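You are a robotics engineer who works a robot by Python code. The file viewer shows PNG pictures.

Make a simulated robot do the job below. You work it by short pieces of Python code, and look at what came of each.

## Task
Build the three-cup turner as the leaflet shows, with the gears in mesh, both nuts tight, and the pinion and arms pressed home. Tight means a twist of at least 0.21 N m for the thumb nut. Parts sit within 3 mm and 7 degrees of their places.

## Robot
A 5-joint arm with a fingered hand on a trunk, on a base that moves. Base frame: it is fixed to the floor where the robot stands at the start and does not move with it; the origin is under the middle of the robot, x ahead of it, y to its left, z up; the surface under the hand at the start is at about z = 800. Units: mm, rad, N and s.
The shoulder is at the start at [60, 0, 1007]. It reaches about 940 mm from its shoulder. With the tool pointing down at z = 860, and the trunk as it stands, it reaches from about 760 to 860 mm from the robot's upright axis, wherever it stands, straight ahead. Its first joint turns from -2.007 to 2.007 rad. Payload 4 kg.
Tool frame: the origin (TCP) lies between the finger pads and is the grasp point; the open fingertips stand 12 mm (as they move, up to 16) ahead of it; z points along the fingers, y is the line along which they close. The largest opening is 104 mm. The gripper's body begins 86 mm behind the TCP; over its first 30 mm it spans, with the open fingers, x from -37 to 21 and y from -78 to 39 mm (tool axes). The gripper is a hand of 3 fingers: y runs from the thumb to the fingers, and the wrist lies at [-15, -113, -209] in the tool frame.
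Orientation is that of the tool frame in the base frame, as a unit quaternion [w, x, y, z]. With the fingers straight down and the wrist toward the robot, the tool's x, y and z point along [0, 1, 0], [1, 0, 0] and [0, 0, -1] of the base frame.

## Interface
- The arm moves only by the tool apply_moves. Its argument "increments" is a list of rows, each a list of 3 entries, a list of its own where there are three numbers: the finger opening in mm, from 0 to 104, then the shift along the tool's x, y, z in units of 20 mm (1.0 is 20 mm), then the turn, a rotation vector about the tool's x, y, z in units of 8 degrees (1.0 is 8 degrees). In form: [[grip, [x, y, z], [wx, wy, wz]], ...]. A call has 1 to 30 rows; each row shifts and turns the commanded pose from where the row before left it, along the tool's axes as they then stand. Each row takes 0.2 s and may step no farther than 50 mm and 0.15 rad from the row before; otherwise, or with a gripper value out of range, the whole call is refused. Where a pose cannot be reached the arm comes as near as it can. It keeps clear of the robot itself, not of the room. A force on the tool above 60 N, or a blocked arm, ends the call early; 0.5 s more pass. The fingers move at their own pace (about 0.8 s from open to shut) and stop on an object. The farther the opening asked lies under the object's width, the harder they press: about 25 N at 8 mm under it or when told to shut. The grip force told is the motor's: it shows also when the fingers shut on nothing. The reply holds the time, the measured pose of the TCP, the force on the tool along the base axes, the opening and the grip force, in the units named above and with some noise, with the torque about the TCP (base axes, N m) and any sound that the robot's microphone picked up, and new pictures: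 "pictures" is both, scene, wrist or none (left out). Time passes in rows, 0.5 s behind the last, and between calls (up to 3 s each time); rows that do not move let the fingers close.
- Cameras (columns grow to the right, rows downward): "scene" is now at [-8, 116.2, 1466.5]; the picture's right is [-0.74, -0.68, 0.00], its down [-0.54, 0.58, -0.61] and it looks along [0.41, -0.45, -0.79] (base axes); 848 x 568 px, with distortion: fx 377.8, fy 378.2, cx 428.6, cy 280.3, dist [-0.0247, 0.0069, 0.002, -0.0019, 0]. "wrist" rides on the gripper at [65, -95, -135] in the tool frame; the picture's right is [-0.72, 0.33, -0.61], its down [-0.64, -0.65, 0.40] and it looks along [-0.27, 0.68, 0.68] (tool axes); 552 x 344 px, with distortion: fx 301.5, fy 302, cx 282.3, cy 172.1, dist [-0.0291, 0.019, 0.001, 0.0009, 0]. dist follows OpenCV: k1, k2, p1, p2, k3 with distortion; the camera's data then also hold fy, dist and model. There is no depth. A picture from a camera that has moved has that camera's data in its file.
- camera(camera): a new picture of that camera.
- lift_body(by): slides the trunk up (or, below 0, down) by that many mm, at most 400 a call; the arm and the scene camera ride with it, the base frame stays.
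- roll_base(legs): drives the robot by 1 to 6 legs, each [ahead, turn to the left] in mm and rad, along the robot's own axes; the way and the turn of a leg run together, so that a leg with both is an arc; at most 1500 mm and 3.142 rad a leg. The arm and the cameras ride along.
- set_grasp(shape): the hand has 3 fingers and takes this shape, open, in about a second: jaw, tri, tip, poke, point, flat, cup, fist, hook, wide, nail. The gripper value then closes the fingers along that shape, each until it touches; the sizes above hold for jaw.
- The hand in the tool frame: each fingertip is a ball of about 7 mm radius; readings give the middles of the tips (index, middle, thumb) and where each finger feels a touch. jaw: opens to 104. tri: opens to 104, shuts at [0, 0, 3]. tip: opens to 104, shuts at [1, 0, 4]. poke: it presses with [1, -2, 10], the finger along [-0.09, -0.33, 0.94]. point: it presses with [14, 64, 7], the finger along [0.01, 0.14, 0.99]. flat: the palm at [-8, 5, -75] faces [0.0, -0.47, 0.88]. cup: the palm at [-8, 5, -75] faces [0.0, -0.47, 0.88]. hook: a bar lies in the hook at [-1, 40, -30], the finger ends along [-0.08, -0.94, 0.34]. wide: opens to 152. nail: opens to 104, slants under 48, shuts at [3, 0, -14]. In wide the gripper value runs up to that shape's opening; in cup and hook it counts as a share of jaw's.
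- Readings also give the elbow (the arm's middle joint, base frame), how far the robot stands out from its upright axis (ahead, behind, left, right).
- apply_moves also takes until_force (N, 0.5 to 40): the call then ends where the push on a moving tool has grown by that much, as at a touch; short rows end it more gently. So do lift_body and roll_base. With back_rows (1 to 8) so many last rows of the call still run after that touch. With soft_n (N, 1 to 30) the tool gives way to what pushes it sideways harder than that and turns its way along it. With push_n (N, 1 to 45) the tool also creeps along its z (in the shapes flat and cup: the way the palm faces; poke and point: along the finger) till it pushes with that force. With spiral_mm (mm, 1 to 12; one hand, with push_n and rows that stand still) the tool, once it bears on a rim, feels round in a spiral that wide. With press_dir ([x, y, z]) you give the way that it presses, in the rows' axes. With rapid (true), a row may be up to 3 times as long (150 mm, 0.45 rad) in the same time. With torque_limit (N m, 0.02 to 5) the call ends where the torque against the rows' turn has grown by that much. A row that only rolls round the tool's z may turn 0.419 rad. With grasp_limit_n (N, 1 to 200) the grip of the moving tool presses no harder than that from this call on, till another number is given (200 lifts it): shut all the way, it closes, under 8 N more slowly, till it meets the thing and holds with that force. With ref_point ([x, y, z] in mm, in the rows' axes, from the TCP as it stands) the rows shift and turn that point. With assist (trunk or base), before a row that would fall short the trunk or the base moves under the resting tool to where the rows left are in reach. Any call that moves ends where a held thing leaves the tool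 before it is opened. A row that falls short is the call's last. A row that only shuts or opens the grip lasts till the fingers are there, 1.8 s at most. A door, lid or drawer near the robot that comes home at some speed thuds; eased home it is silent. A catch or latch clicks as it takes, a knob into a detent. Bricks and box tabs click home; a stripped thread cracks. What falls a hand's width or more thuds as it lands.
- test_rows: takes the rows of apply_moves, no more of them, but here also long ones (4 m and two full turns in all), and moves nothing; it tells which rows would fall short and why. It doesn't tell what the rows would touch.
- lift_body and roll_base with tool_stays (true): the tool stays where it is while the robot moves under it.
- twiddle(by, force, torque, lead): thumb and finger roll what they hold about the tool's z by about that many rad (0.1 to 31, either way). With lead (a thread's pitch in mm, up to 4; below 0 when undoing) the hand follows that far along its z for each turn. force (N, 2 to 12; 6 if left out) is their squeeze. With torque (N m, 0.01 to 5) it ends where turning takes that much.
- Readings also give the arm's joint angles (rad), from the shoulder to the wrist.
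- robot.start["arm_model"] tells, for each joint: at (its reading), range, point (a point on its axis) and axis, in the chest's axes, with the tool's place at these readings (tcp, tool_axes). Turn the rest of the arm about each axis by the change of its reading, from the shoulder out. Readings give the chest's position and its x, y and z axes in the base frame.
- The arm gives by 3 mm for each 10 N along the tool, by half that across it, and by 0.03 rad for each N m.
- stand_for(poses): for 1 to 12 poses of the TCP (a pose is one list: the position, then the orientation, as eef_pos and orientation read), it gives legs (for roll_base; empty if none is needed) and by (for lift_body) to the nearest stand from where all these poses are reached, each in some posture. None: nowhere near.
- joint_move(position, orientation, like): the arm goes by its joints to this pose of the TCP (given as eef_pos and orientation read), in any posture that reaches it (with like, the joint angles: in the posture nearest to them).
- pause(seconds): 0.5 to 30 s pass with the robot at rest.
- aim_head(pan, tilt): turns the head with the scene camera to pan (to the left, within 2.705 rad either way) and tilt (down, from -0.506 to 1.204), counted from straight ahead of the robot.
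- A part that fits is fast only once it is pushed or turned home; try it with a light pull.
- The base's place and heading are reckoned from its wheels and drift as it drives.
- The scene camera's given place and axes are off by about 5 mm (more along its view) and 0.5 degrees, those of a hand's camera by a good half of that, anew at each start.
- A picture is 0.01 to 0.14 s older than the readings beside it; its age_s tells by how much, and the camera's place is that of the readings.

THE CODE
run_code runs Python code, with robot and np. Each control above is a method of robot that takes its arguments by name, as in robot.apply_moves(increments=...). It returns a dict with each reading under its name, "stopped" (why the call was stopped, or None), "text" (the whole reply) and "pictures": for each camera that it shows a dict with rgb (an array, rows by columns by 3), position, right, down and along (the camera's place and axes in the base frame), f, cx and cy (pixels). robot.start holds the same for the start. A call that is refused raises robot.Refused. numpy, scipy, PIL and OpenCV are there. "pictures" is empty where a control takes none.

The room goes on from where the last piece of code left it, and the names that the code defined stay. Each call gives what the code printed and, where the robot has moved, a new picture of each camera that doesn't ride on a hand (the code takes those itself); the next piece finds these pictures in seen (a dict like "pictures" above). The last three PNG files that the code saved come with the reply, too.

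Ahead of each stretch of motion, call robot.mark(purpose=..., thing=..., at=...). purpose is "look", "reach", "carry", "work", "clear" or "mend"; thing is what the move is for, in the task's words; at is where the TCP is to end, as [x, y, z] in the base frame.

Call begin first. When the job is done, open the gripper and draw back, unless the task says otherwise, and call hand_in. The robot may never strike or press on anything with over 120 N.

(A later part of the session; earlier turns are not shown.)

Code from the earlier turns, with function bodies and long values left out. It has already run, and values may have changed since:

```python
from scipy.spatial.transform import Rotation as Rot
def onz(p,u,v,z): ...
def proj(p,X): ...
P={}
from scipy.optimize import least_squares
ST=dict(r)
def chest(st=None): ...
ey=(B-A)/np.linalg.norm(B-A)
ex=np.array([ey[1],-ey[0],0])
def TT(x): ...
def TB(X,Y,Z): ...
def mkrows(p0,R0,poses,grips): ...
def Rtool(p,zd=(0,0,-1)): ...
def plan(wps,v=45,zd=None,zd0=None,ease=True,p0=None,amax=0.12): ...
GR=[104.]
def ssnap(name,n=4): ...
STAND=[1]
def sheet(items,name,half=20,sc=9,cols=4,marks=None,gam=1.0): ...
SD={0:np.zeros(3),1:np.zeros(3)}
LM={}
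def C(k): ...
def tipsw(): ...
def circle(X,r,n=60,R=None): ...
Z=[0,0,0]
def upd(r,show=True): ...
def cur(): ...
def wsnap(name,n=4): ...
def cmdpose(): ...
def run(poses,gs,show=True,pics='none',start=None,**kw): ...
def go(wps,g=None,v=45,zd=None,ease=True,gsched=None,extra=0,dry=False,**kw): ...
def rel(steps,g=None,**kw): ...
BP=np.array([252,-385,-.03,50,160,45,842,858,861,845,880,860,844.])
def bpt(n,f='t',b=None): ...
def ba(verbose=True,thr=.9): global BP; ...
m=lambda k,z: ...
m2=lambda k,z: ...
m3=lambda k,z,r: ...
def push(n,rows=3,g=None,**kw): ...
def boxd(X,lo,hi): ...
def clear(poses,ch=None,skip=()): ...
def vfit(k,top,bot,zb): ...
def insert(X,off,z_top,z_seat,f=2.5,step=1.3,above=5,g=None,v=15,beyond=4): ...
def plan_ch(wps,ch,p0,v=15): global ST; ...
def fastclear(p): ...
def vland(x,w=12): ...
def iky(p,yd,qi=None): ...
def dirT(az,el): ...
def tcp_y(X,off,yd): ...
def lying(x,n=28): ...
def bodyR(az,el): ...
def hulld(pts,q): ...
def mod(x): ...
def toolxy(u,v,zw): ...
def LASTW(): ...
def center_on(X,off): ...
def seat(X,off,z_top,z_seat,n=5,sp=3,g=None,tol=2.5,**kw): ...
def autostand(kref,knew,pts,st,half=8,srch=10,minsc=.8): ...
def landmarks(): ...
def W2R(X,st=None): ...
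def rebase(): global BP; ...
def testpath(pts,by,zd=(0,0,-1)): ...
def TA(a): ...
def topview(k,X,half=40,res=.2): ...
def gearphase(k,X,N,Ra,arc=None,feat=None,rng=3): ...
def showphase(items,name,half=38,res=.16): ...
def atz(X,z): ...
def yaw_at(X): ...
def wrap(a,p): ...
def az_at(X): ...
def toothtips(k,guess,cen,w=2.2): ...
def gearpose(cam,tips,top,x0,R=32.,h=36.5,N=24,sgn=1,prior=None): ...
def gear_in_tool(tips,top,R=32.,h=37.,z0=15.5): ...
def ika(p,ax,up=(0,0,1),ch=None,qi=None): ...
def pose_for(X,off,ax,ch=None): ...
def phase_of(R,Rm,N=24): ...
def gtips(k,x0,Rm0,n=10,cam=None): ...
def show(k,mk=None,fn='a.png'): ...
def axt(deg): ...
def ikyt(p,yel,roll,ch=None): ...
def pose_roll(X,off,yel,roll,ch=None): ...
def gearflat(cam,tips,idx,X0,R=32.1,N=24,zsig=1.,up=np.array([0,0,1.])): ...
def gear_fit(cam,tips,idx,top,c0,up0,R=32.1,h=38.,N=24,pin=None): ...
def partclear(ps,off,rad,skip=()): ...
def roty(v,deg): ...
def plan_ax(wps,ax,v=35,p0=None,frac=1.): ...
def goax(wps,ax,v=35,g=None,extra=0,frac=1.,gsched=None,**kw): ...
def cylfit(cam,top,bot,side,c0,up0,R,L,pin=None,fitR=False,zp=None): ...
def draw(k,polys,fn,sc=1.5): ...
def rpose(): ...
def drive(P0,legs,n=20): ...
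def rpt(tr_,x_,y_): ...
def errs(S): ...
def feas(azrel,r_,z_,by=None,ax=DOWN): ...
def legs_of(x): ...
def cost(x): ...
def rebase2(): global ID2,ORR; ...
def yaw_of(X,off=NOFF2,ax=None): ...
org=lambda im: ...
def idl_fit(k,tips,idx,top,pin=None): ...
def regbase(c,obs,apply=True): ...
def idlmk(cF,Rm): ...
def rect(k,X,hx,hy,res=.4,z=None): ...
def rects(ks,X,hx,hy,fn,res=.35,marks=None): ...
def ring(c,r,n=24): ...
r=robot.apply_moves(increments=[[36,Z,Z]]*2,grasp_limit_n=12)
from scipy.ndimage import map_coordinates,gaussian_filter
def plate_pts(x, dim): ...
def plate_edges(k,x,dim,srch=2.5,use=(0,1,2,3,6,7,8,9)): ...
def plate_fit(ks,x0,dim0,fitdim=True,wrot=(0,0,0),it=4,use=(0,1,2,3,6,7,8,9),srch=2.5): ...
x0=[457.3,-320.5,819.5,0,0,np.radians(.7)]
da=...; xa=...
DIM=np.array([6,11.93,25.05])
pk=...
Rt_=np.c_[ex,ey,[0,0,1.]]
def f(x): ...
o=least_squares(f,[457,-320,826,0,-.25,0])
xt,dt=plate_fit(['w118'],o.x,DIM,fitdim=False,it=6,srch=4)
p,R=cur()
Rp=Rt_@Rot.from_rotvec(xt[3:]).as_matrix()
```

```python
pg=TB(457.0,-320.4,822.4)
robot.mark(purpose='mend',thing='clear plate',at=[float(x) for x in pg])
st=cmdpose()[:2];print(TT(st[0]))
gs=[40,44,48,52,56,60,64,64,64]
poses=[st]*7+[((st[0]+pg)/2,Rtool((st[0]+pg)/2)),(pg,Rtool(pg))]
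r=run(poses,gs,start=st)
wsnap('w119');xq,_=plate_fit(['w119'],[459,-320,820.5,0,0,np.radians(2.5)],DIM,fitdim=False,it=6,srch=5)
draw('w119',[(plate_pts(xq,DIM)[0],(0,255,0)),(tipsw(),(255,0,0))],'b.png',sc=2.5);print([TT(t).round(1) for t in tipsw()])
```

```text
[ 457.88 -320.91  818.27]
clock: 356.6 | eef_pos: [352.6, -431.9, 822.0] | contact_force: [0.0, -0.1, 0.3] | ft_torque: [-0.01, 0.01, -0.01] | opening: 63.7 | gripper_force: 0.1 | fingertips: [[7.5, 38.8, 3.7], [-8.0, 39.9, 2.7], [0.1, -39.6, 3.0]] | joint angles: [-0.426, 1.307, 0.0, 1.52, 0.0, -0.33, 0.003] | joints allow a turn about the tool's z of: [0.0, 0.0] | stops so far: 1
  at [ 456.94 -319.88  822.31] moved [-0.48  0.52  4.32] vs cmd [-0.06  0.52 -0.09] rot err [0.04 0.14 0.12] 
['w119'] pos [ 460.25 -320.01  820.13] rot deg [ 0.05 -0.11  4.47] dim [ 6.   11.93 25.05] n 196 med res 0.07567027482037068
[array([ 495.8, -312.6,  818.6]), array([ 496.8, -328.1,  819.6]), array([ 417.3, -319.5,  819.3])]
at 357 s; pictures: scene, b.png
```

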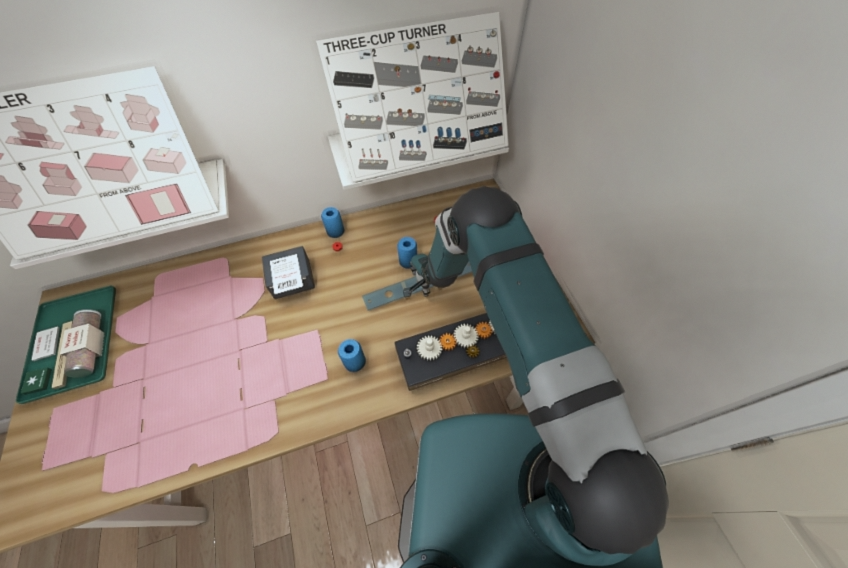

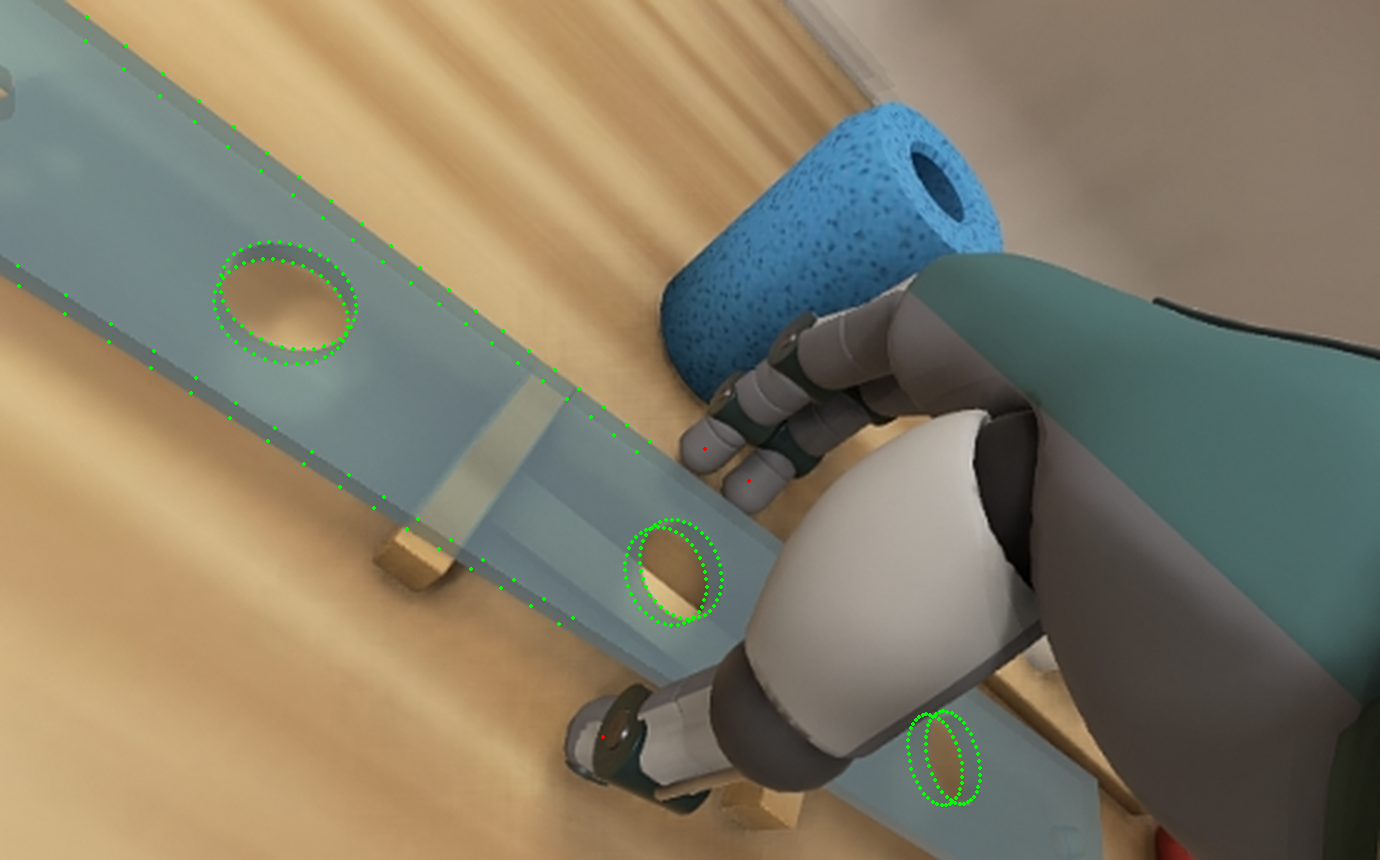

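```python
r=robot.apply_moves(increments=[[56,Z,Z],[50,Z,Z],[43,Z,Z],[43,Z,Z]],grasp_limit_n=10);upd(r);GR[0]=43
def plate_in_hand(k,x0):
    xq,_=plate_fit([k],x0,DIM,fitdim=False,it=6,srch=4)
    p,R=P[k]['tcp'],P[k]['Rt'];Rp=Rt_@Rot.from_rotvec(xq[3:]).as_matrix()
    for t in [t for t in (ST.get('touch') or []) if t]+list(ST['fingertips']): print('  ',t,(Rp.T@(p+R@np.array(t)-TB(*xq[:3]))).round(1))
    return xq,R.T@(TB(*xq[:3])-p),R.T@Rp
wsnap('w120');print(P['w120'].keys())
xq,PO,PR=plate_in_hand('w120',xq);print(PO,PR)
draw('w120',[(plate_pts(xq,DIM)[0],(0,255,0)),(tipsw(),(255,0,0))],'a.png',sc=2.5)
```

```text
clock: 358.3 | eef_pos: [352.6, -431.9, 821.6] | contact_force: [-0.5, 0.2, 0.4] | mean force: [0.19, -0.08, 0.02] | ft_torque: [-0.01, 0.03, 0.0] | opening: 45.7 | gripper_force: 10.4 | fingertips: [[8.3, 30.1, 4.6], [-8.7, 31.0, 3.5], [-0.5, -29.9, 3.1]] | touch: [[8.4, 25.0, 3.5], [-9.1, 25.2, 4.4], [0.8, -24.6, 3.5]] | joint angles: [-0.426, 1.307, 0.0, 1.52, 0.0, -0.33, 0.003] | joints allow a turn about the tool's z of: [0.0, 0.0] | stops so far: 1
dict_keys(['position', 'right', 'down', 'along', 'f', 'cx', 'cy', 'fy', 'dist', 'model', 'age_s', 'rgb', 'f32', 'log', 'tcp', 'Rt', 'tips', 'stand', 'cam'])
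['w120'] pos [ 458.87 -319.96  820.36] rot deg [ 0.01 -0.12  2.72] dim [ 6.   11.93 25.05] n 193 med res 0.09382228804852379
   [8.4, 25.0, 3.5] [23.5  7.2 -1.9]
   [-9.1, 25.2, 4.4] [ 22.8 -10.3  -2.8]
   [0.8, -24.6, 3.5] [-26.4   2.3  -1.7]
   [8.3, 30.1, 4.6] [28.6  6.9 -3. ]
   [-8.7, 31.0, 3.5] [ 28.6 -10.2  -1.9]
   [-0.5, -29.9, 3.1] [-31.8   1.3  -1.3]
[-0.08  1.92  1.7 ] [[ 0.05  1.    0.  ]
 [ 1.   -0.05 -0.  ]
 [-0.    0.   -1.  ]]
at 358 s; pictures: scene, a.png
```

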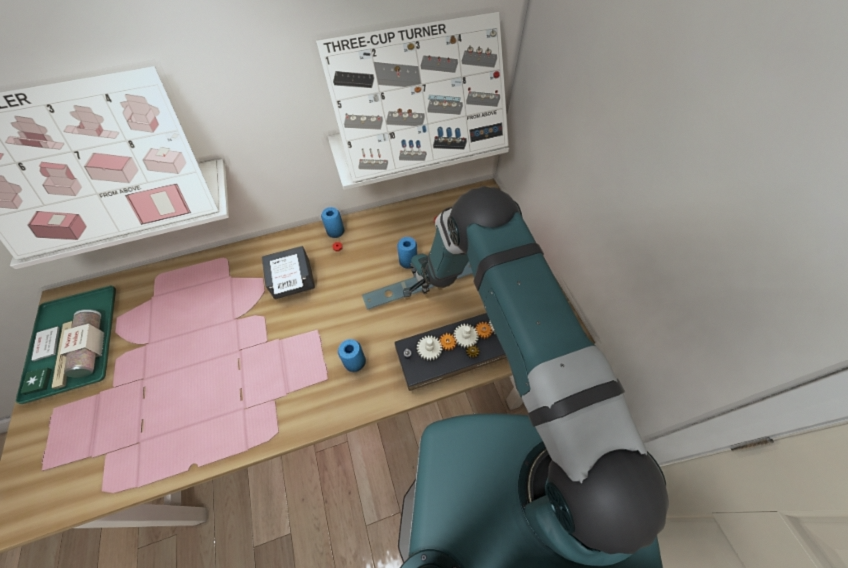

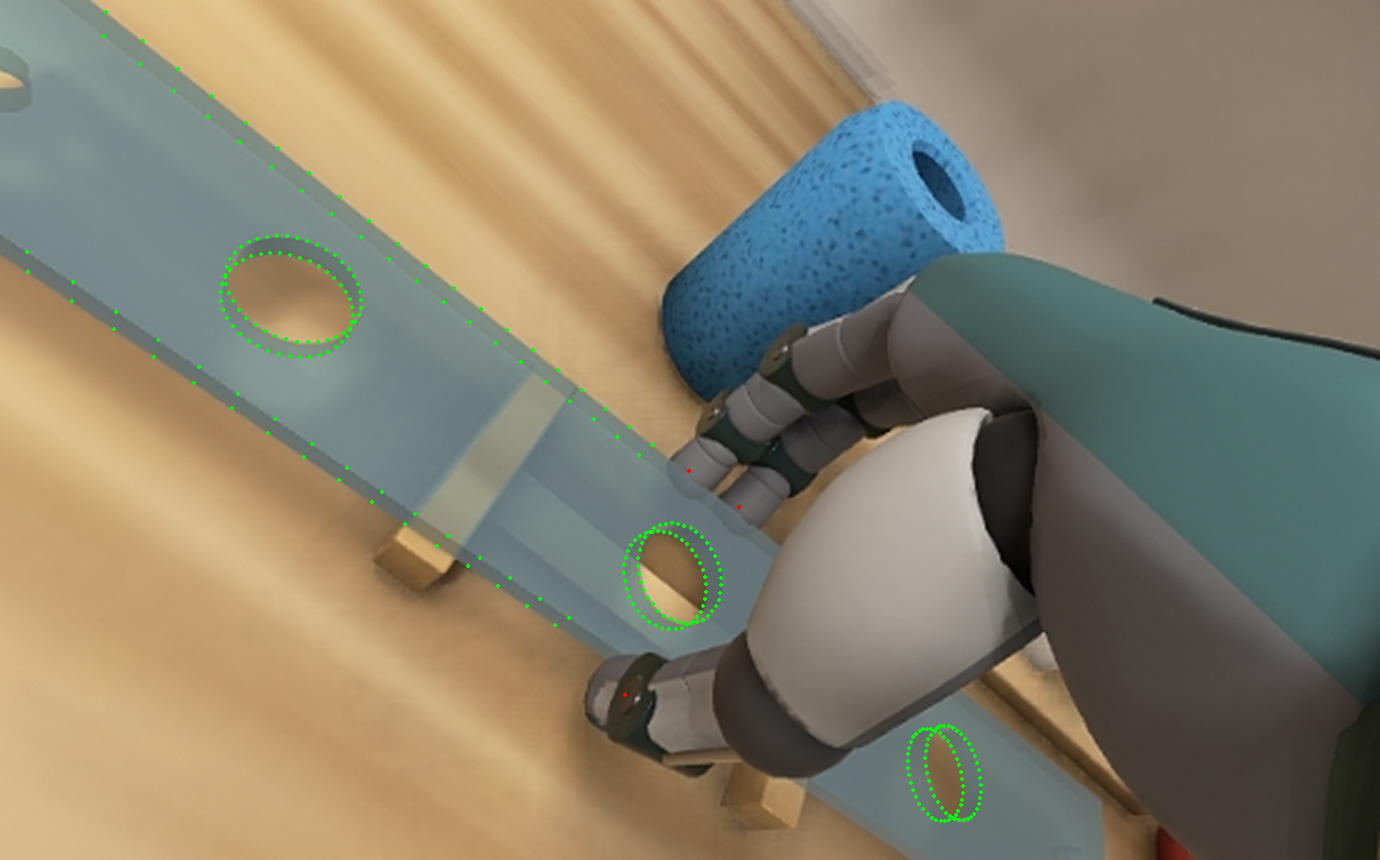

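```python
robot.mark(purpose='carry',thing='clear plate',at=[float(x) for x in bpt('aM',873.)])
r=rel([[0,0,1.5],[0,0,3],[0,0,4],[0,0,4],[0,0,2.5]])
wsnap('w121');x1=xq.copy();x1[2]+=15
xq,PO,PR=plate_in_hand('w121',x1);print(PO,np.degrees(Rot.from_matrix(np.array([[0,1,0],[1,0,0],[0,0,-1.]]).T@PR).as_rotvec()))
draw('w121',[(plate_pts(xq,DIM)[0],(0,255,0)),(tipsw(),(255,0,0))],'b.png',sc=2.)
```

```text
clock: 359.8 | eef_pos: [352.1, -433.2, 836.3] | contact_force: [-0.2, 0.3, -0.6] | ft_torque: [0.0, -0.01, 0.02] | opening: 46.0 | gripper_force: 8.5 | fingertips: [[9.0, 29.4, 4.0], [-8.7, 31.0, 3.5], [-0.5, -29.9, 3.1]] | touch: [[9.2, 25.2, 3.7], [-9.1, 26.4, 3.7], [-0.1, -24.7, 2.8]] | joint angles: [-0.424, 1.267, 0.0, 1.555, 0.0, -0.325, 0.002] | joints allow a turn about the tool's z of: [0.0, 0.0] | stops so far: 1
  at [ 456.31 -321.29  836.8 ] moved [-0.64 -1.42 14.74] vs cmd [-0.53 -1.05 -0.81] rot err [0.09 0.03 0.17] 
['w121'] pos [ 458.01 -321.46  834.88] rot deg [ 0.63 -0.45  3.31] dim [ 6.   11.93 25.05] n 195 med res 0.09101505102843815
   [9.2, 25.2, 3.7] [24.   7.8 -2.1]
   [-9.1, 26.4, 3.7] [ 24.  -10.5  -1.9]
   [-0.1, -24.7, 2.8] [-26.3   1.8  -0.6]
   [9.0, 29.4, 4.0] [28.2  7.3 -2.4]
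   [-8.7, 31.0, 3.5] [ 28.7 -10.4  -1.7]
   [-0.5, -29.9, 3.1] [-31.6   1.7  -0.9]
[-0.17  1.7   1.93] [ 0.6  -0.53  3.74]
at 360 s; pictures: scene, b.png
```

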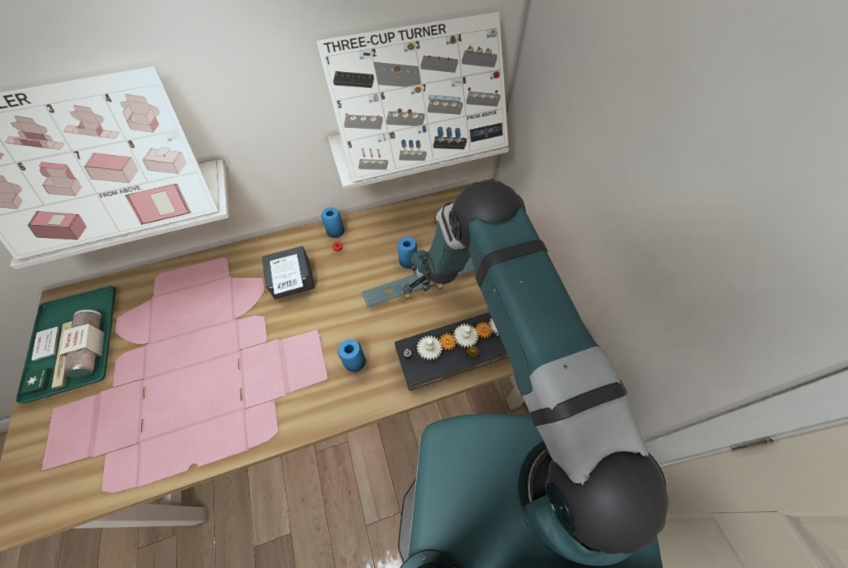

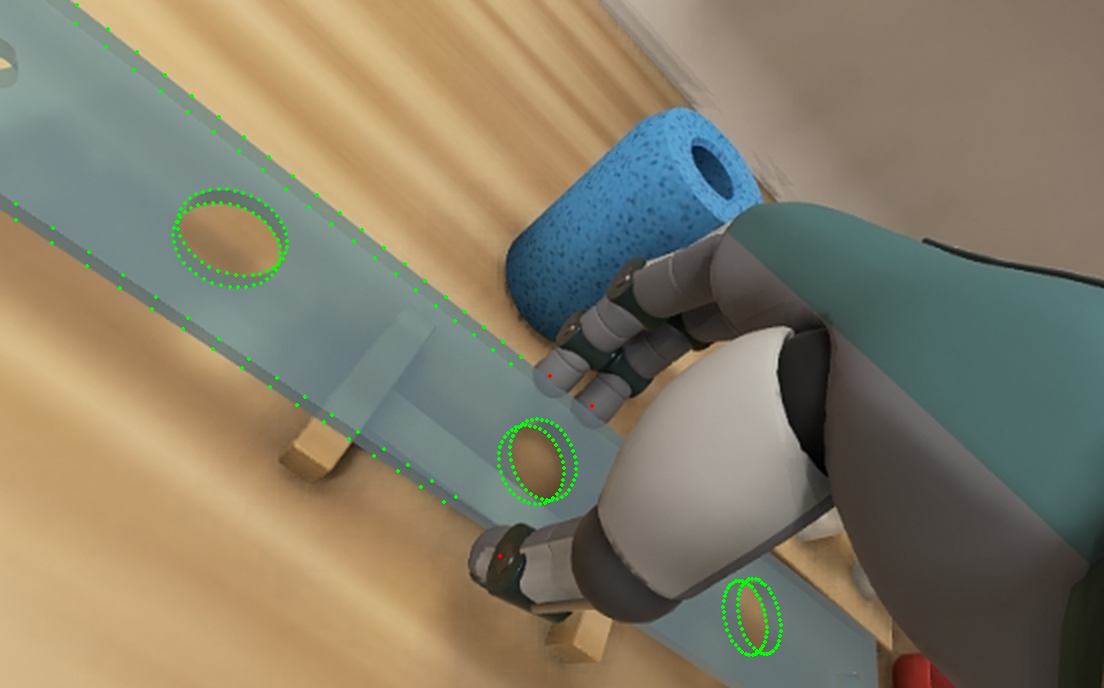

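```python
r=robot.lift_body(by=85);upd(r);print(TT(cur()[0]),chest()[0][2]-1007)
wsnap('w122');x1=xq.copy();x1[:3]=TT(cur()[0]+cur()[1]@PO)
xq,PO,PR=plate_in_hand('w122',x1);R00=np.array([[0,1,0],[1,0,0],[0,0,-1.]]);print(PO,np.degrees(Rot.from_matrix(R00.T@PR).as_rotvec()))
tg=TB(176,-339,923)
go([tg],v=20,dry=True)
print(clear(plan([tg],v=20),skip=('plate',)))
```

```text
clock: 361.3 | eef_pos: [352.7, -433.3, 920.9] | contact_force: [-0.6, 0.0, -0.8] | ft_torque: [0.05, 0.0, -0.01] | opening: 45.1 | gripper_force: 7.0 | fingertips: [[9.0, 29.4, 4.0], [-7.7, 31.4, 3.0], [-0.5, -29.9, 3.1]] | touch: [[7.7, 24.7, 3.7], [-8.9, 26.0, 4.2], [-0.1, -24.7, 3.0]] | joint angles: [-0.424, 1.262, 0.0, 1.559, 0.0, -0.323, 0.002] | stops so far: 1
[ 457.07 -320.58  921.38] 381.0999999999999
['w122'] pos [ 458.74 -320.6   919.04] rot deg [-0.03 -0.62  3.46] dim [ 6.   11.93 25.05] n 196 med res 0.0922582983416402
   [7.7, 24.7, 3.7] [23.5  6.1 -1.6]
   [-8.9, 26.0, 4.2] [ 23.6 -10.5  -2.2]
   [-0.1, -24.7, 3.0] [-26.3   1.7  -0.3]
   [9.0, 29.4, 4.0] [28.3  7.1 -2. ]
   [-7.7, 31.4, 3.0] [29.1 -9.7 -1.1]
   [-0.5, -29.9, 3.1] [-31.5   1.7  -0.4]
[-0.01  1.67  2.33] [-0.14 -0.7   3.88]
17 [[447.0, -321.0, 922.0], [429.0, -323.0, 922.0], [411.0, -325.0, 922.0], [393.0, -327.0, 922.0], [374.0, -328.0, 922.0], [356.0, -330.0, 922.0], [338.0, -331.0, 922.0], [319.0, -332.0, 923.0], [301.0, -334.0, 923.0], [283.0, -335.0, 923.0], [264.0, -336.0, 923.0], [246.0, -337.0, 923.0], [227.0, -337.0, 923.0], [209.0, -338.0, 923.0], [191.0, -339.0, 923.0], [181.0, -339.0, 923.0], [176.0, -339.0, 923.0]]
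every row is in reach
fingertips at the last pose, as now bent (base frame): [[108.0, -376.0, 920.0], [103.0, -392.0, 920.0], [49.0, -364.0, 921.0]]
{}
at 361 s; pictures: scene
```

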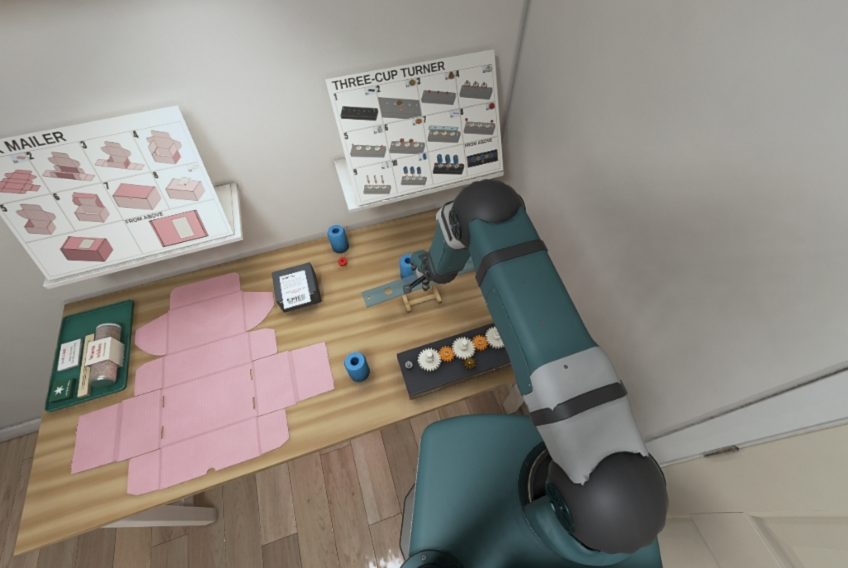

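```python
def ph(k):
    global xq,PO,PR
    wsnap(k);p,R=cur();x1=np.r_[TT(p+R@PO),Rot.from_matrix(Rt_.T@R@PR).as_rotvec()]
    xq,PO,PR=plate_in_hand(k,x1);print('clock',ST['clock'],'in hand',PO,np.degrees(Rot.from_matrix(R00.T@PR).as_rotvec()),'F',ST['gripper_force'],ST['opening'])
ph('w123')
r=robot.pause(seconds=0.6);upd(r)
ph('w124')
```

```text
['w123'] pos [ 458.74 -320.6   919.04] rot deg [-0.03 -0.62  3.46] dim [ 6.   11.93 25.05] n 196 med res 0.09523829792917739
   [7.7, 24.7, 3.7] [23.5  6.1 -1.6]
   [-8.9, 26.0, 4.2] [ 23.6 -10.5  -2.2]
   [-0.1, -24.7, 3.0] [-26.3   1.7  -0.3]
   [9.0, 29.4, 4.0] [28.3  7.1 -2. ]
   [-7.7, 31.4, 3.0] [29.1 -9.7 -1. ]
   [-0.5, -29.9, 3.1] [-31.5   1.7  -0.4]
clock 361.3 in hand [-0.01  1.67  2.33] [-0.14 -0.7   3.88] F 7.0 45.1
clock: 361.9 | eef_pos: [352.5, -433.3, 921.4] | contact_force: [0.2, 0.5, -0.8] | mean force: [0.02, 0.16, -1.0] | ft_torque: [-0.04, -0.01, 0.05] | opening: 45.1 | gripper_force: 7.1 | fingertips: [[9.0, 29.4, 4.0], [-7.7, 31.4, 3.0], [-0.5, -29.9, 3.1]] | touch: [[8.2, 25.3, 4.2], [-9.2, 25.9, 3.6], [-0.3, -24.7, 2.9]] | joint angles: [-0.424, 1.26, 0.0, 1.559, 0.0, -0.323, 0.002] | stops so far: 1
['w124'] pos [ 458.99 -320.61  920.04] rot deg [ 0.04 -0.7   3.41] dim [ 6.   11.93 25.05] n 198 med res 0.09267763358914881
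   [8.2, 25.3, 4.2] [24.2  6.6 -2.3]
   [-9.2, 25.9, 3.6] [ 23.6 -10.8  -1.7]
   [-0.3, -24.7, 2.9] [-26.3   1.5  -0.3]
   [9.0, 29.4, 4.0] [28.3  7.1 -2.1]
   [-7.7, 31.4, 3.0] [29.2 -9.7 -1.1]
   [-0.5, -29.9, 3.1] [-31.5   1.6  -0.5]
clock 361.9 in hand [-0.01  1.6   2.23] [-0.07 -0.71  3.83] F 7.1 45.1
at 362 s; pictures: scene
```

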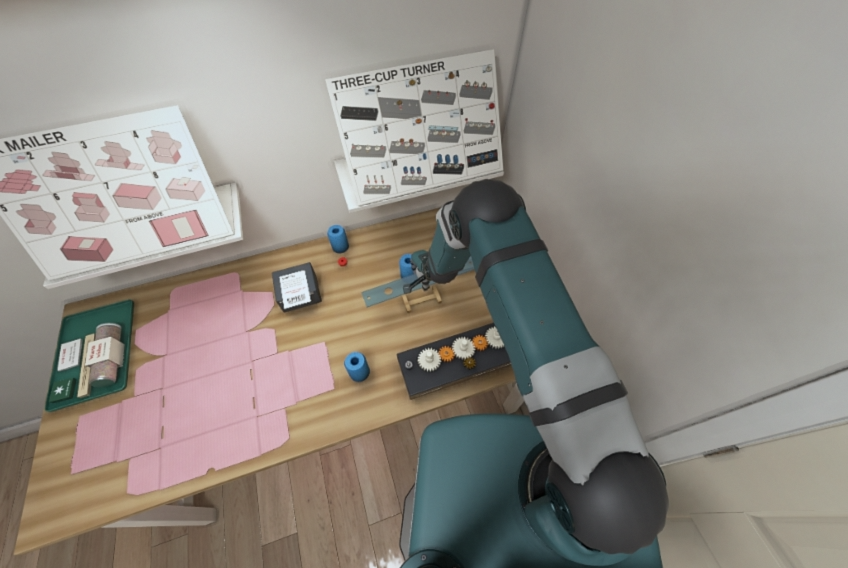

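```python
r=go([tg],v=18,g=39,grasp_limit_n=11)
ph('w125');ssnap('s22')
draw('w125',[(plate_pts(xq,DIM)[0],(0,255,0)),(tipsw(),(255,0,0)),([bpt(n,z) for n,z in [('aL',896.),('aM',896.),('aR',896.),('sL',883.),('sR',883.)]],(255,255,0))],'b.png',sc=2.)
```

```text
clock: 366.0 | eef_pos: [77.0, -374.2, 924.7] | contact_force: [0.5, -1.3, -0.7] | ft_torque: [-0.01, 0.0, 0.01] | opening: 44.9 | gripper_force: 11.3 | fingertips: [[8.3, 30.1, 4.7], [-9.3, 31.3, 4.0], [-0.5, -29.9, 3.1]] | touch: [[8.6, 25.5, 4.2], [-9.3, 27.0, 4.0], [-0.2, -24.4, 2.0]] | joint angles: [-0.361, 1.236, 0.0, 2.391, 0.0, -1.133, -0.003] | joints allow a turn about the tool's z of: [0.0, 0.0] | stops so far: 1
  at [ 176.17 -338.96  924.37] moved [-281.22  -18.37    2.1 ] vs cmd [0.17 0.04 1.37] rot err [-0.12 -0.09 -0.24] 
['w125'] pos [ 178.21 -339.24  922.25] rot deg [-0.03 -0.22 -0.81] dim [ 6.   11.93 25.05] n 188 med res 0.10627474346128052
   [8.6, 25.5, 4.2] [23.9  7.5 -2.1]
   [-9.3, 27.0, 4.0] [ 24.4 -10.4  -1.9]
   [-0.2, -24.4, 2.0] [-26.4   1.3   0.2]
   [8.3, 30.1, 4.7] [28.4  7.  -2.6]
   [-9.3, 31.3, 4.0] [ 28.7 -10.7  -1.9]
   [-0.5, -29.9, 3.1] [-31.9   1.3  -0.9]
clock 366.0 in hand [-0.15  2.05  2.12] [ 0.07 -0.1   2.96] F 11.3 44.9
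at 366 s; pictures: scene, b.png
```

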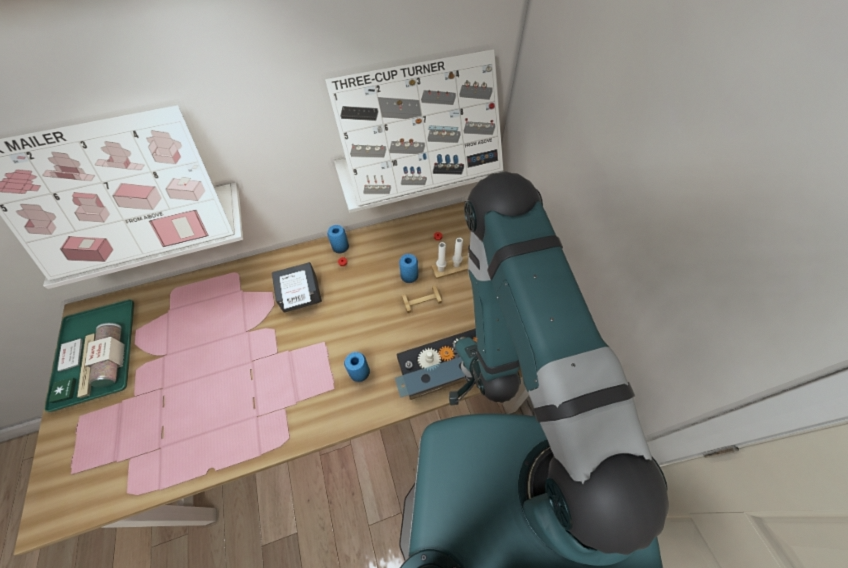

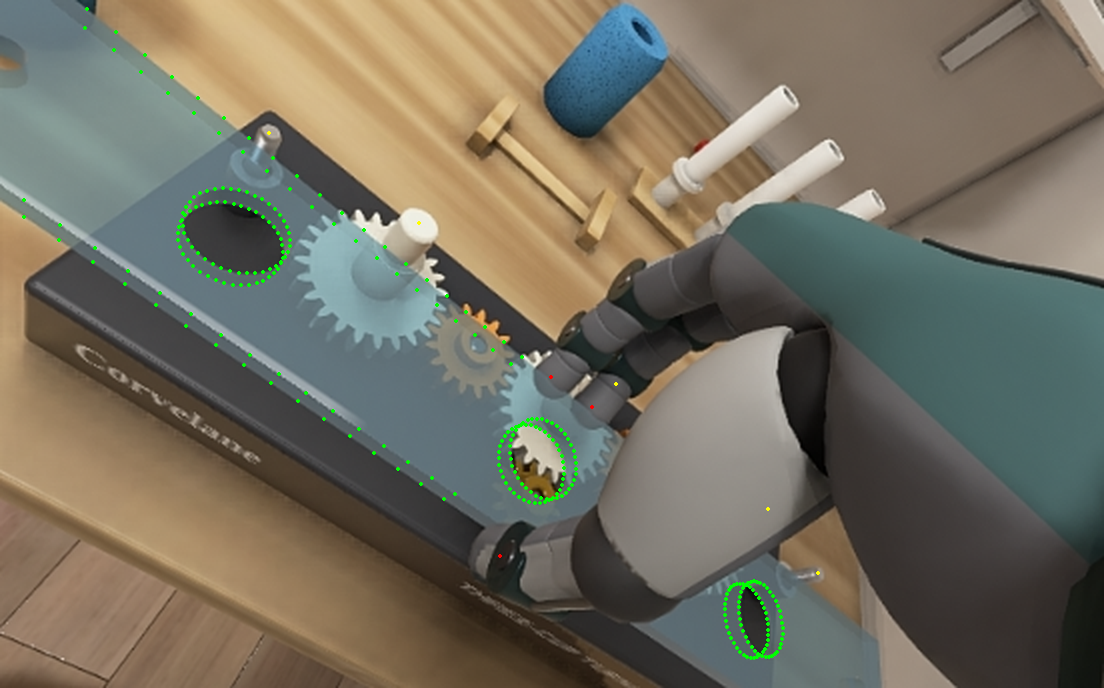

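```python
c=C('w125');it=[]
for n,z,r_ in [('sL',883.,4),('aL',896.,7),('sR',883.,4),('iL',862.,3)]:
    X=bpt(n,z);u,v=proj(c,X)[0];it.append(('w125',u,v,proj(c,np.r_[[X],circle(X,r_,16),circle(bpt(n,864.8 if n[0]=='s' else 877.),8.5 if n[0]=='s' else 10.5,24)])))
sheet(it,'a.png',half=25,sc=10,cols=2)
```

```text
at 366 s; pictures: a.png
```

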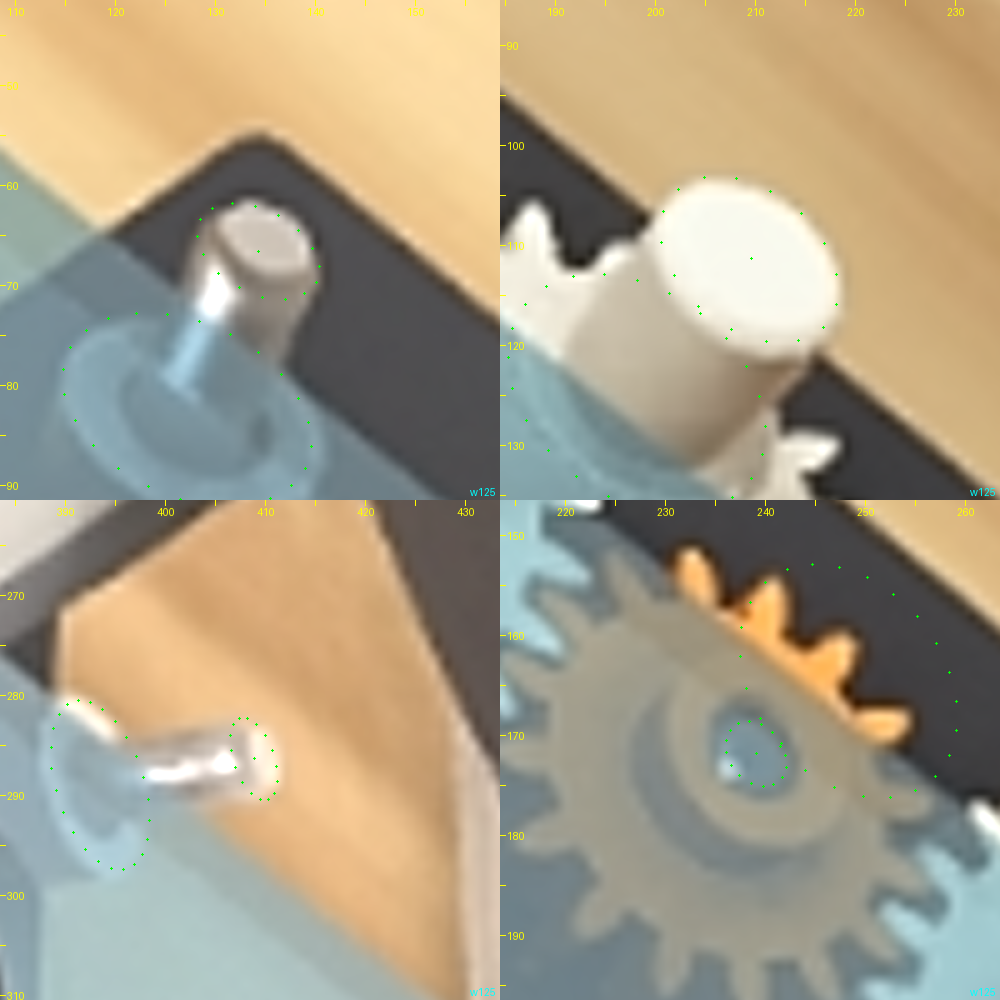

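```python
x=regbase(C('w125'),[('sL',883.8,(134.7,65.3)),('aL',896.,(209.2,112.2)),('sR',883.8,(409.8,286.8)),('iL',862.,(238.8,171.8))],apply=False)
bth=np.degrees(BP[2]+x[2]/1000);print('base yaw',bth,'aM',TT(bpt('aM',877.))[:2]+x[:2])
c0,Rc0=chest();print(rpose())
for L_ in (70,80,85,90,95,100):
    ch=(c0+Rc0@[L_,0,0],Rc0);X=bpt('aM',880.)+TB(x[0],x[1],0)
    p_,R_=pose_for(X,PO,PR[:,2],ch);Rp=Rt_.T@R_@PR
    print(L_,TT(ch[0]+Rc0@[60,0,0]).round(),np.degrees(Rot.from_matrix(Rp).as_rotvec()).round(2),TT(p_).round(1),'after drive at',TT(cur()[0]+Rc0@[L_,0,0]).round())
```

```text
base shift [-0.41  0.16 -1.56  0.1 ] [-0.2  0.5  0.2 -0.8 -0.1  0.   0.2  0.3]
base yaw -0.34024759125876386 aM [ 245.69 -371.79]
[-193.01 -307.12  -24.62]
70 [ -75. -361. 1388.] [ 0.    0.   -1.48] [ 243.7 -371.5  882.1] after drive at [ 240. -368.  924.]
80 [ -66. -365. 1388.] [ 0.    0.   -0.85] [ 243.7 -371.5  882.1] after drive at [ 249. -372.  924.]
85 [ -61. -368. 1388.] [-0.    0.   -0.52] [ 243.7 -371.5  882.1] after drive at [ 253. -374.  924.]
90 [ -57. -370. 1388.] [-0.   -0.   -0.18] [ 243.7 -371.5  882.1] after drive at [ 258. -376.  924.]
95 [ -52. -372. 1388.] [0.   0.   0.17] [ 243.7 -371.5  882.1] after drive at [ 263. -379.  924.]
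100 [ -48. -374. 1388.] [0.   0.   0.54] [ 243.7 -371.5  882.1] after drive at [ 267. -381.  924.]
at 366 s; pictures: none, as the robot has not moved
```

```python
robot.mark(purpose='carry',thing='clear plate',at=[float(x) for x in cur()[0]+chest()[1]@[88,0,0]])
r=robot.roll_base(legs=[[88,0]]);upd(r);print(r['stopped'],rpose())
STAND[0]=4;SD[4]=np.zeros(3)
ph('w126');ssnap('s23')
draw('w126',[(plate_pts(xq,DIM)[0],(0,255,0)),(tipsw(),(255,0,0)),([bpt(n,z) for n,z in [('aL',896.),('aM',896.),('aR',896.),('sL',883.),('sR',883.)]],(255,255,0))],'b.png',sc=2.5)
```

```text
clock: 367.6 | eef_pos: [144.4, -432.2, 924.0] | contact_force: [-0.6, 0.2, -1.7] | ft_torque: [0.0, 0.01, -0.02] | opening: 44.9 | gripper_force: 11.0 | fingertips: [[8.3, 30.1, 4.7], [-9.3, 31.3, 4.0], [-0.5, -29.9, 3.1]] | touch: [[7.0, 24.6, 3.5], [-8.7, 25.7, 3.9], [1.4, -24.0, 3.2]] | joint angles: [-0.361, 1.236, 0.0, 2.389, 0.0, -1.131, 0.002] | stops so far: 1
None [-111.2  -344.23  -24.68]
['w126'] pos [ 259.96 -377.43  922.41] rot deg [-0.05 -0.23 -1.19] dim [ 6.   11.93 25.05] n 194 med res 0.1012843757094113
   [7.0, 24.6, 3.5] [22.9  5.9 -1.4]
   [-8.7, 25.7, 3.9] [23.2 -9.8 -1.8]
   [1.4, -24.0, 3.2] [-25.9   2.8  -1. ]
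   [8.3, 30.1, 4.7] [28.5  7.  -2.6]
   [-9.3, 31.3, 4.0] [ 28.8 -10.7  -2. ]
   [-0.5, -29.9, 3.1] [-31.9   1.2  -0.9]
clock 367.6 in hand [-0.1   2.03  2.12] [-0.11 -0.12  2.92] F 11.0 44.9
at 368 s; pictures: scene, b.png
```

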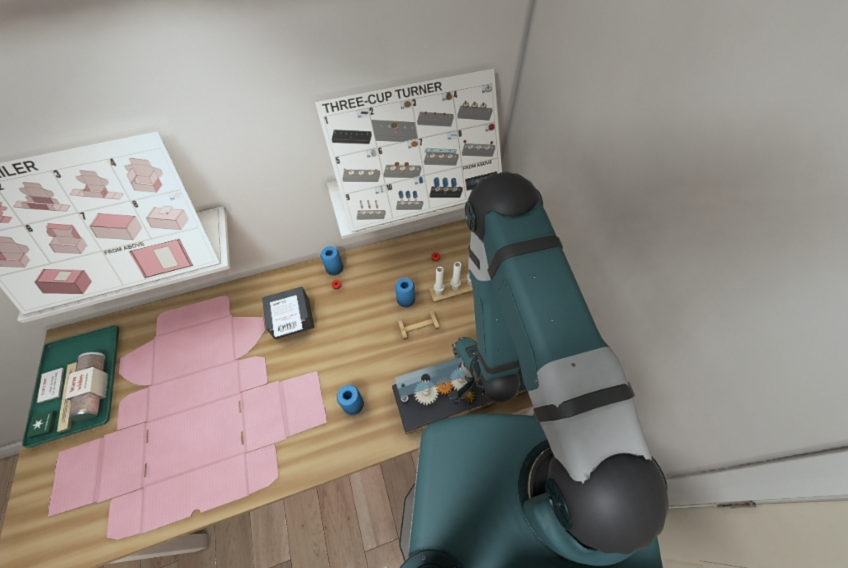

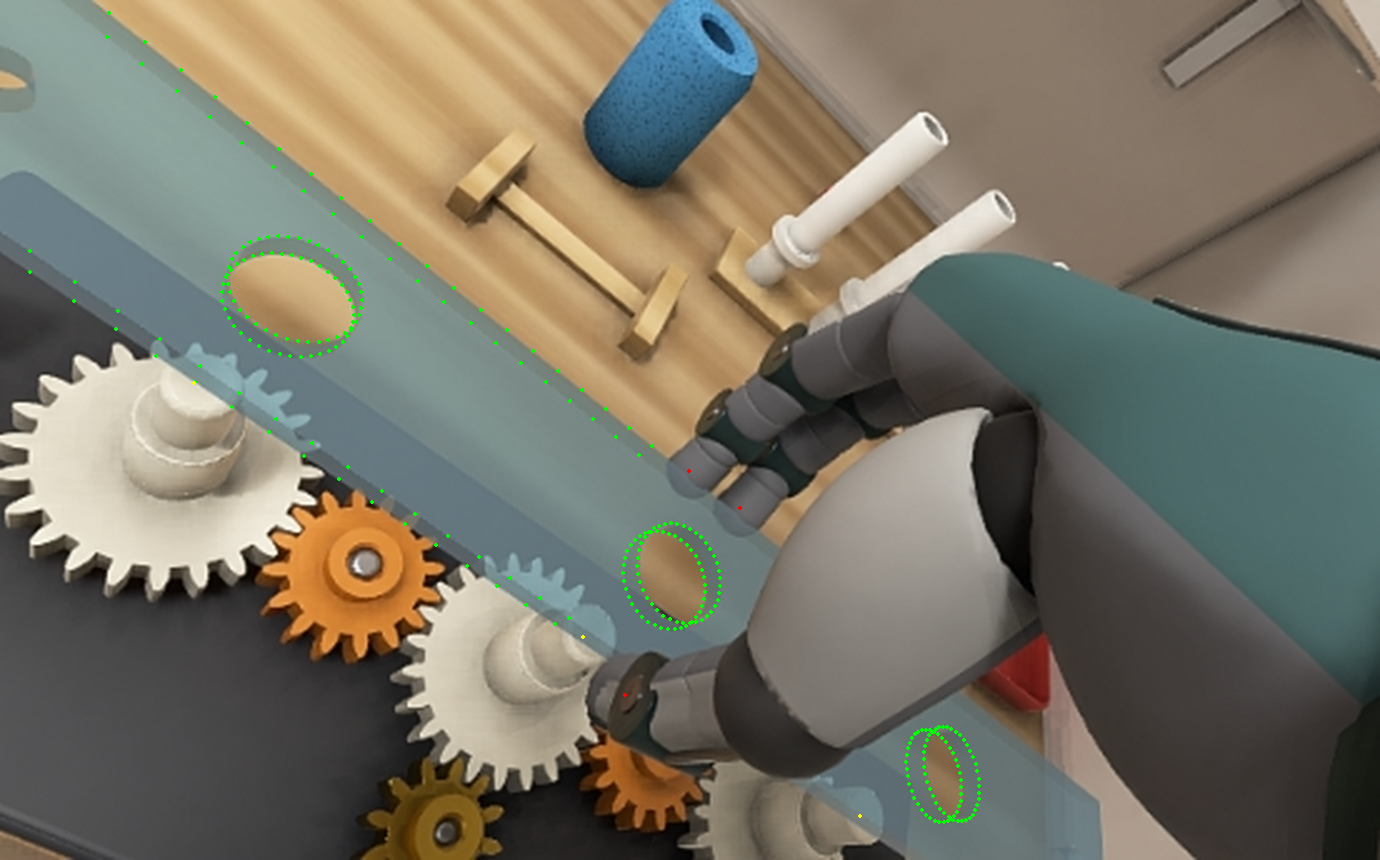

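```python
pts=[LM['foam1'],LM['foam2'],LM['foam3'],LM['nutL'],LM['nutR'],LM['arm1'],LM['shelfFL']]
for uv in [(333,362),(327,343),(253,372),(253,403),(163,402),(163,432),(134,302),(238,274),(303,264+0),(212,470),(129,491)]:
    pts.append(onz(C('s22'),*uv,800.))
ob=autostand('s22','s23',pts,4)
c=C('w126');it=[]
for n,z,r_ in [('aL',896.,7),('aM',896.,7),('aR',896.,7),('iL',862.,3),('m',862.,3)]:
    X=bpt(n,z);u,v=proj(c,X)[0];it.append(('w126',u,v,proj(c,np.r_[[X],circle(X,r_,16)])))
sheet(it,'a.png',half=22,sc=10,cols=3)
```

```text
stand 4 [-0.29  0.54  0.76] n 18 res [-0.1 -0.  -0.  -0.1  0.  -0.   0.  -0.  -0.   0.1  0.1  0.1 -0.1 -0.2 -0.   0.2  0.  -0.  -0.  -0.  -0.  -0.1  0.1 -0.1 -0.1  0.1  0.1 -0.  -0.2 -0.   0.7
 -1.8 -0.  -0.1  0.   0.1]
at 368 s; pictures: a.png
```

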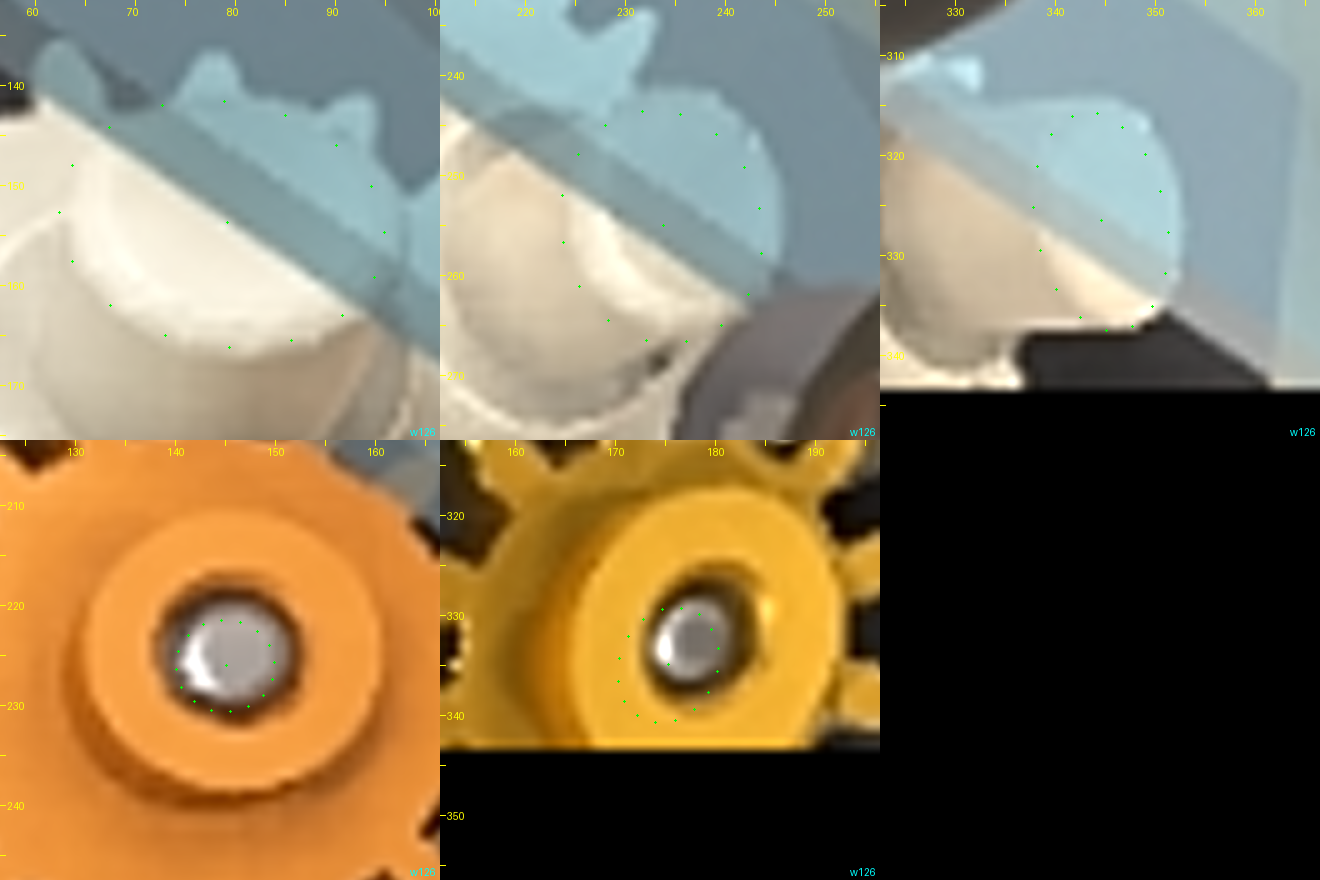

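```python
rebase2()
x=regbase(C('w126'),[('aL',895.3,(80.3,153.2)),('aM',895.3,(235.5,253.2)),('aR',895.3,(345.5,325.8)),('iL',862.,(146.3,224.2)),('m',862.,(178.2,332.2))])
print(BP[:2],np.degrees(BP[2]))
def plate_pose(zb,d=(0,0),tilt=0.):
    up=PR@Rot.from_rotvec([np.radians(tilt),0,0]).apply([0,0,1.])
    p_,R_=pose_for(bpt('aM',zb+6.)+TB(d[0],d[1],0),PO,up);return p_,R_,np.degrees(Rot.from_matrix(Rt_.T@R_@PR).as_rotvec())
p1,R1,ro=plate_pose(904);p2,R2,ro=plate_pose(888);print(TT(p1),TT(p2),ro)
robot.mark(purpose='carry',thing='clear plate',at=[float(x) for x in plate_pose(872.)[0]])
st,ps=plan_ax([p1,p2],PR[:,2],v=5);print(len(ps),[TT(a).round(1).tolist() for a,b in ps])
print(robot.test_rows(increments=mkrows(*st,ps,39))['text'][:100])
if abs(ro[2]-np.degrees(BP[2]))<1:
    r=goax([p1,p2],PR[:,2],v=5,until_force=2.5)
    ph('w127')
    draw('w127',[(plate_pts(xq,DIM)[0],(0,255,0)),([bpt(n,z) for n,z in [('aL',896.),('aM',896.),('aR',896.),('sL',883.8),('sR',883.8)]],(255,255,0))],'b.png',sc=2.5)
```

```text
base shift [ 1.13 -0.18  2.26  0.96] [ 0.6 -0.6 -0.4  0.3 -0.  -1.1  0.5  0.4 -0.8  1. ]
[ 247.37 -372.75] -0.1649391894906359
[ 245.36 -372.53  912.13] [ 245.36 -372.53  896.13] [ 0.   -0.   -0.72]
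9 [[255.4, -376.2, 923.0], [251.6, -374.8, 920.7], [248.1, -373.5, 917.8], [245.7, -372.6, 913.9], [245.4, -372.5, 909.3], [245.4, -372.5, 904.6], [245.4, -372.5, 899.9], [245.4, -372.5, 897.3], [245.4, -372.5, 896.1]]
every row is in reach
fingertips at the last pose, as now bent (base frame): [[166.0, -428.0, 892.0]
clock: 369.7 | eef_pos: [132.9, -424.5, 897.0] | contact_force: [0.6, 0.3, -1.2] | ft_torque: [-0.02, -0.03, -0.04] | opening: 44.9 | gripper_force: 10.7 | fingertips: [[8.3, 30.1, 4.7], [-9.3, 31.3, 4.0], [-1.1, -29.5, 3.0]] | touch: [[7.5, 25.4, 3.3], [-9.3, 26.1, 3.9], [-0.5, -24.3, 3.0]] | joint angles: [-0.37, 1.34, 0.0, 2.342, 0.0, -1.187, 0.003] | joints allow a turn about the tool's z of: [0.0, 0.0] | stops so far: 1
  at [ 245.63 -373.06  897.37] moved [-12.31   4.13 -27.15] vs cmd [ 0.27 -0.53  1.24] rot err [-0.14  0.02 -0.02] 
['w127'] pos [ 247.8  -373.73  895.15] rot deg [0.32 0.19 0.1 ] dim [ 6.   11.93 25.05] n 186 med res 0.14001715133672352
   [7.5, 25.4, 3.3] [23.7  6.5 -1. ]
   [-9.3, 26.1, 3.9] [ 23.3 -10.3  -1.6]
   [-0.5, -24.3, 3.0] [-26.4   1.8  -0.9]
   [8.3, 30.1, 4.7] [28.4  7.  -2.4]
   [-9.3, 31.3, 4.0] [ 28.5 -10.6  -1.6]
   [-1.1, -29.5, 3.0] [-31.7   1.5  -0.9]
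clock 369.7 in hand [-0.54  2.2   2.23] [0.19 0.21 3.71] F 10.7 44.9
at 370 s; pictures: scene, b.png
```

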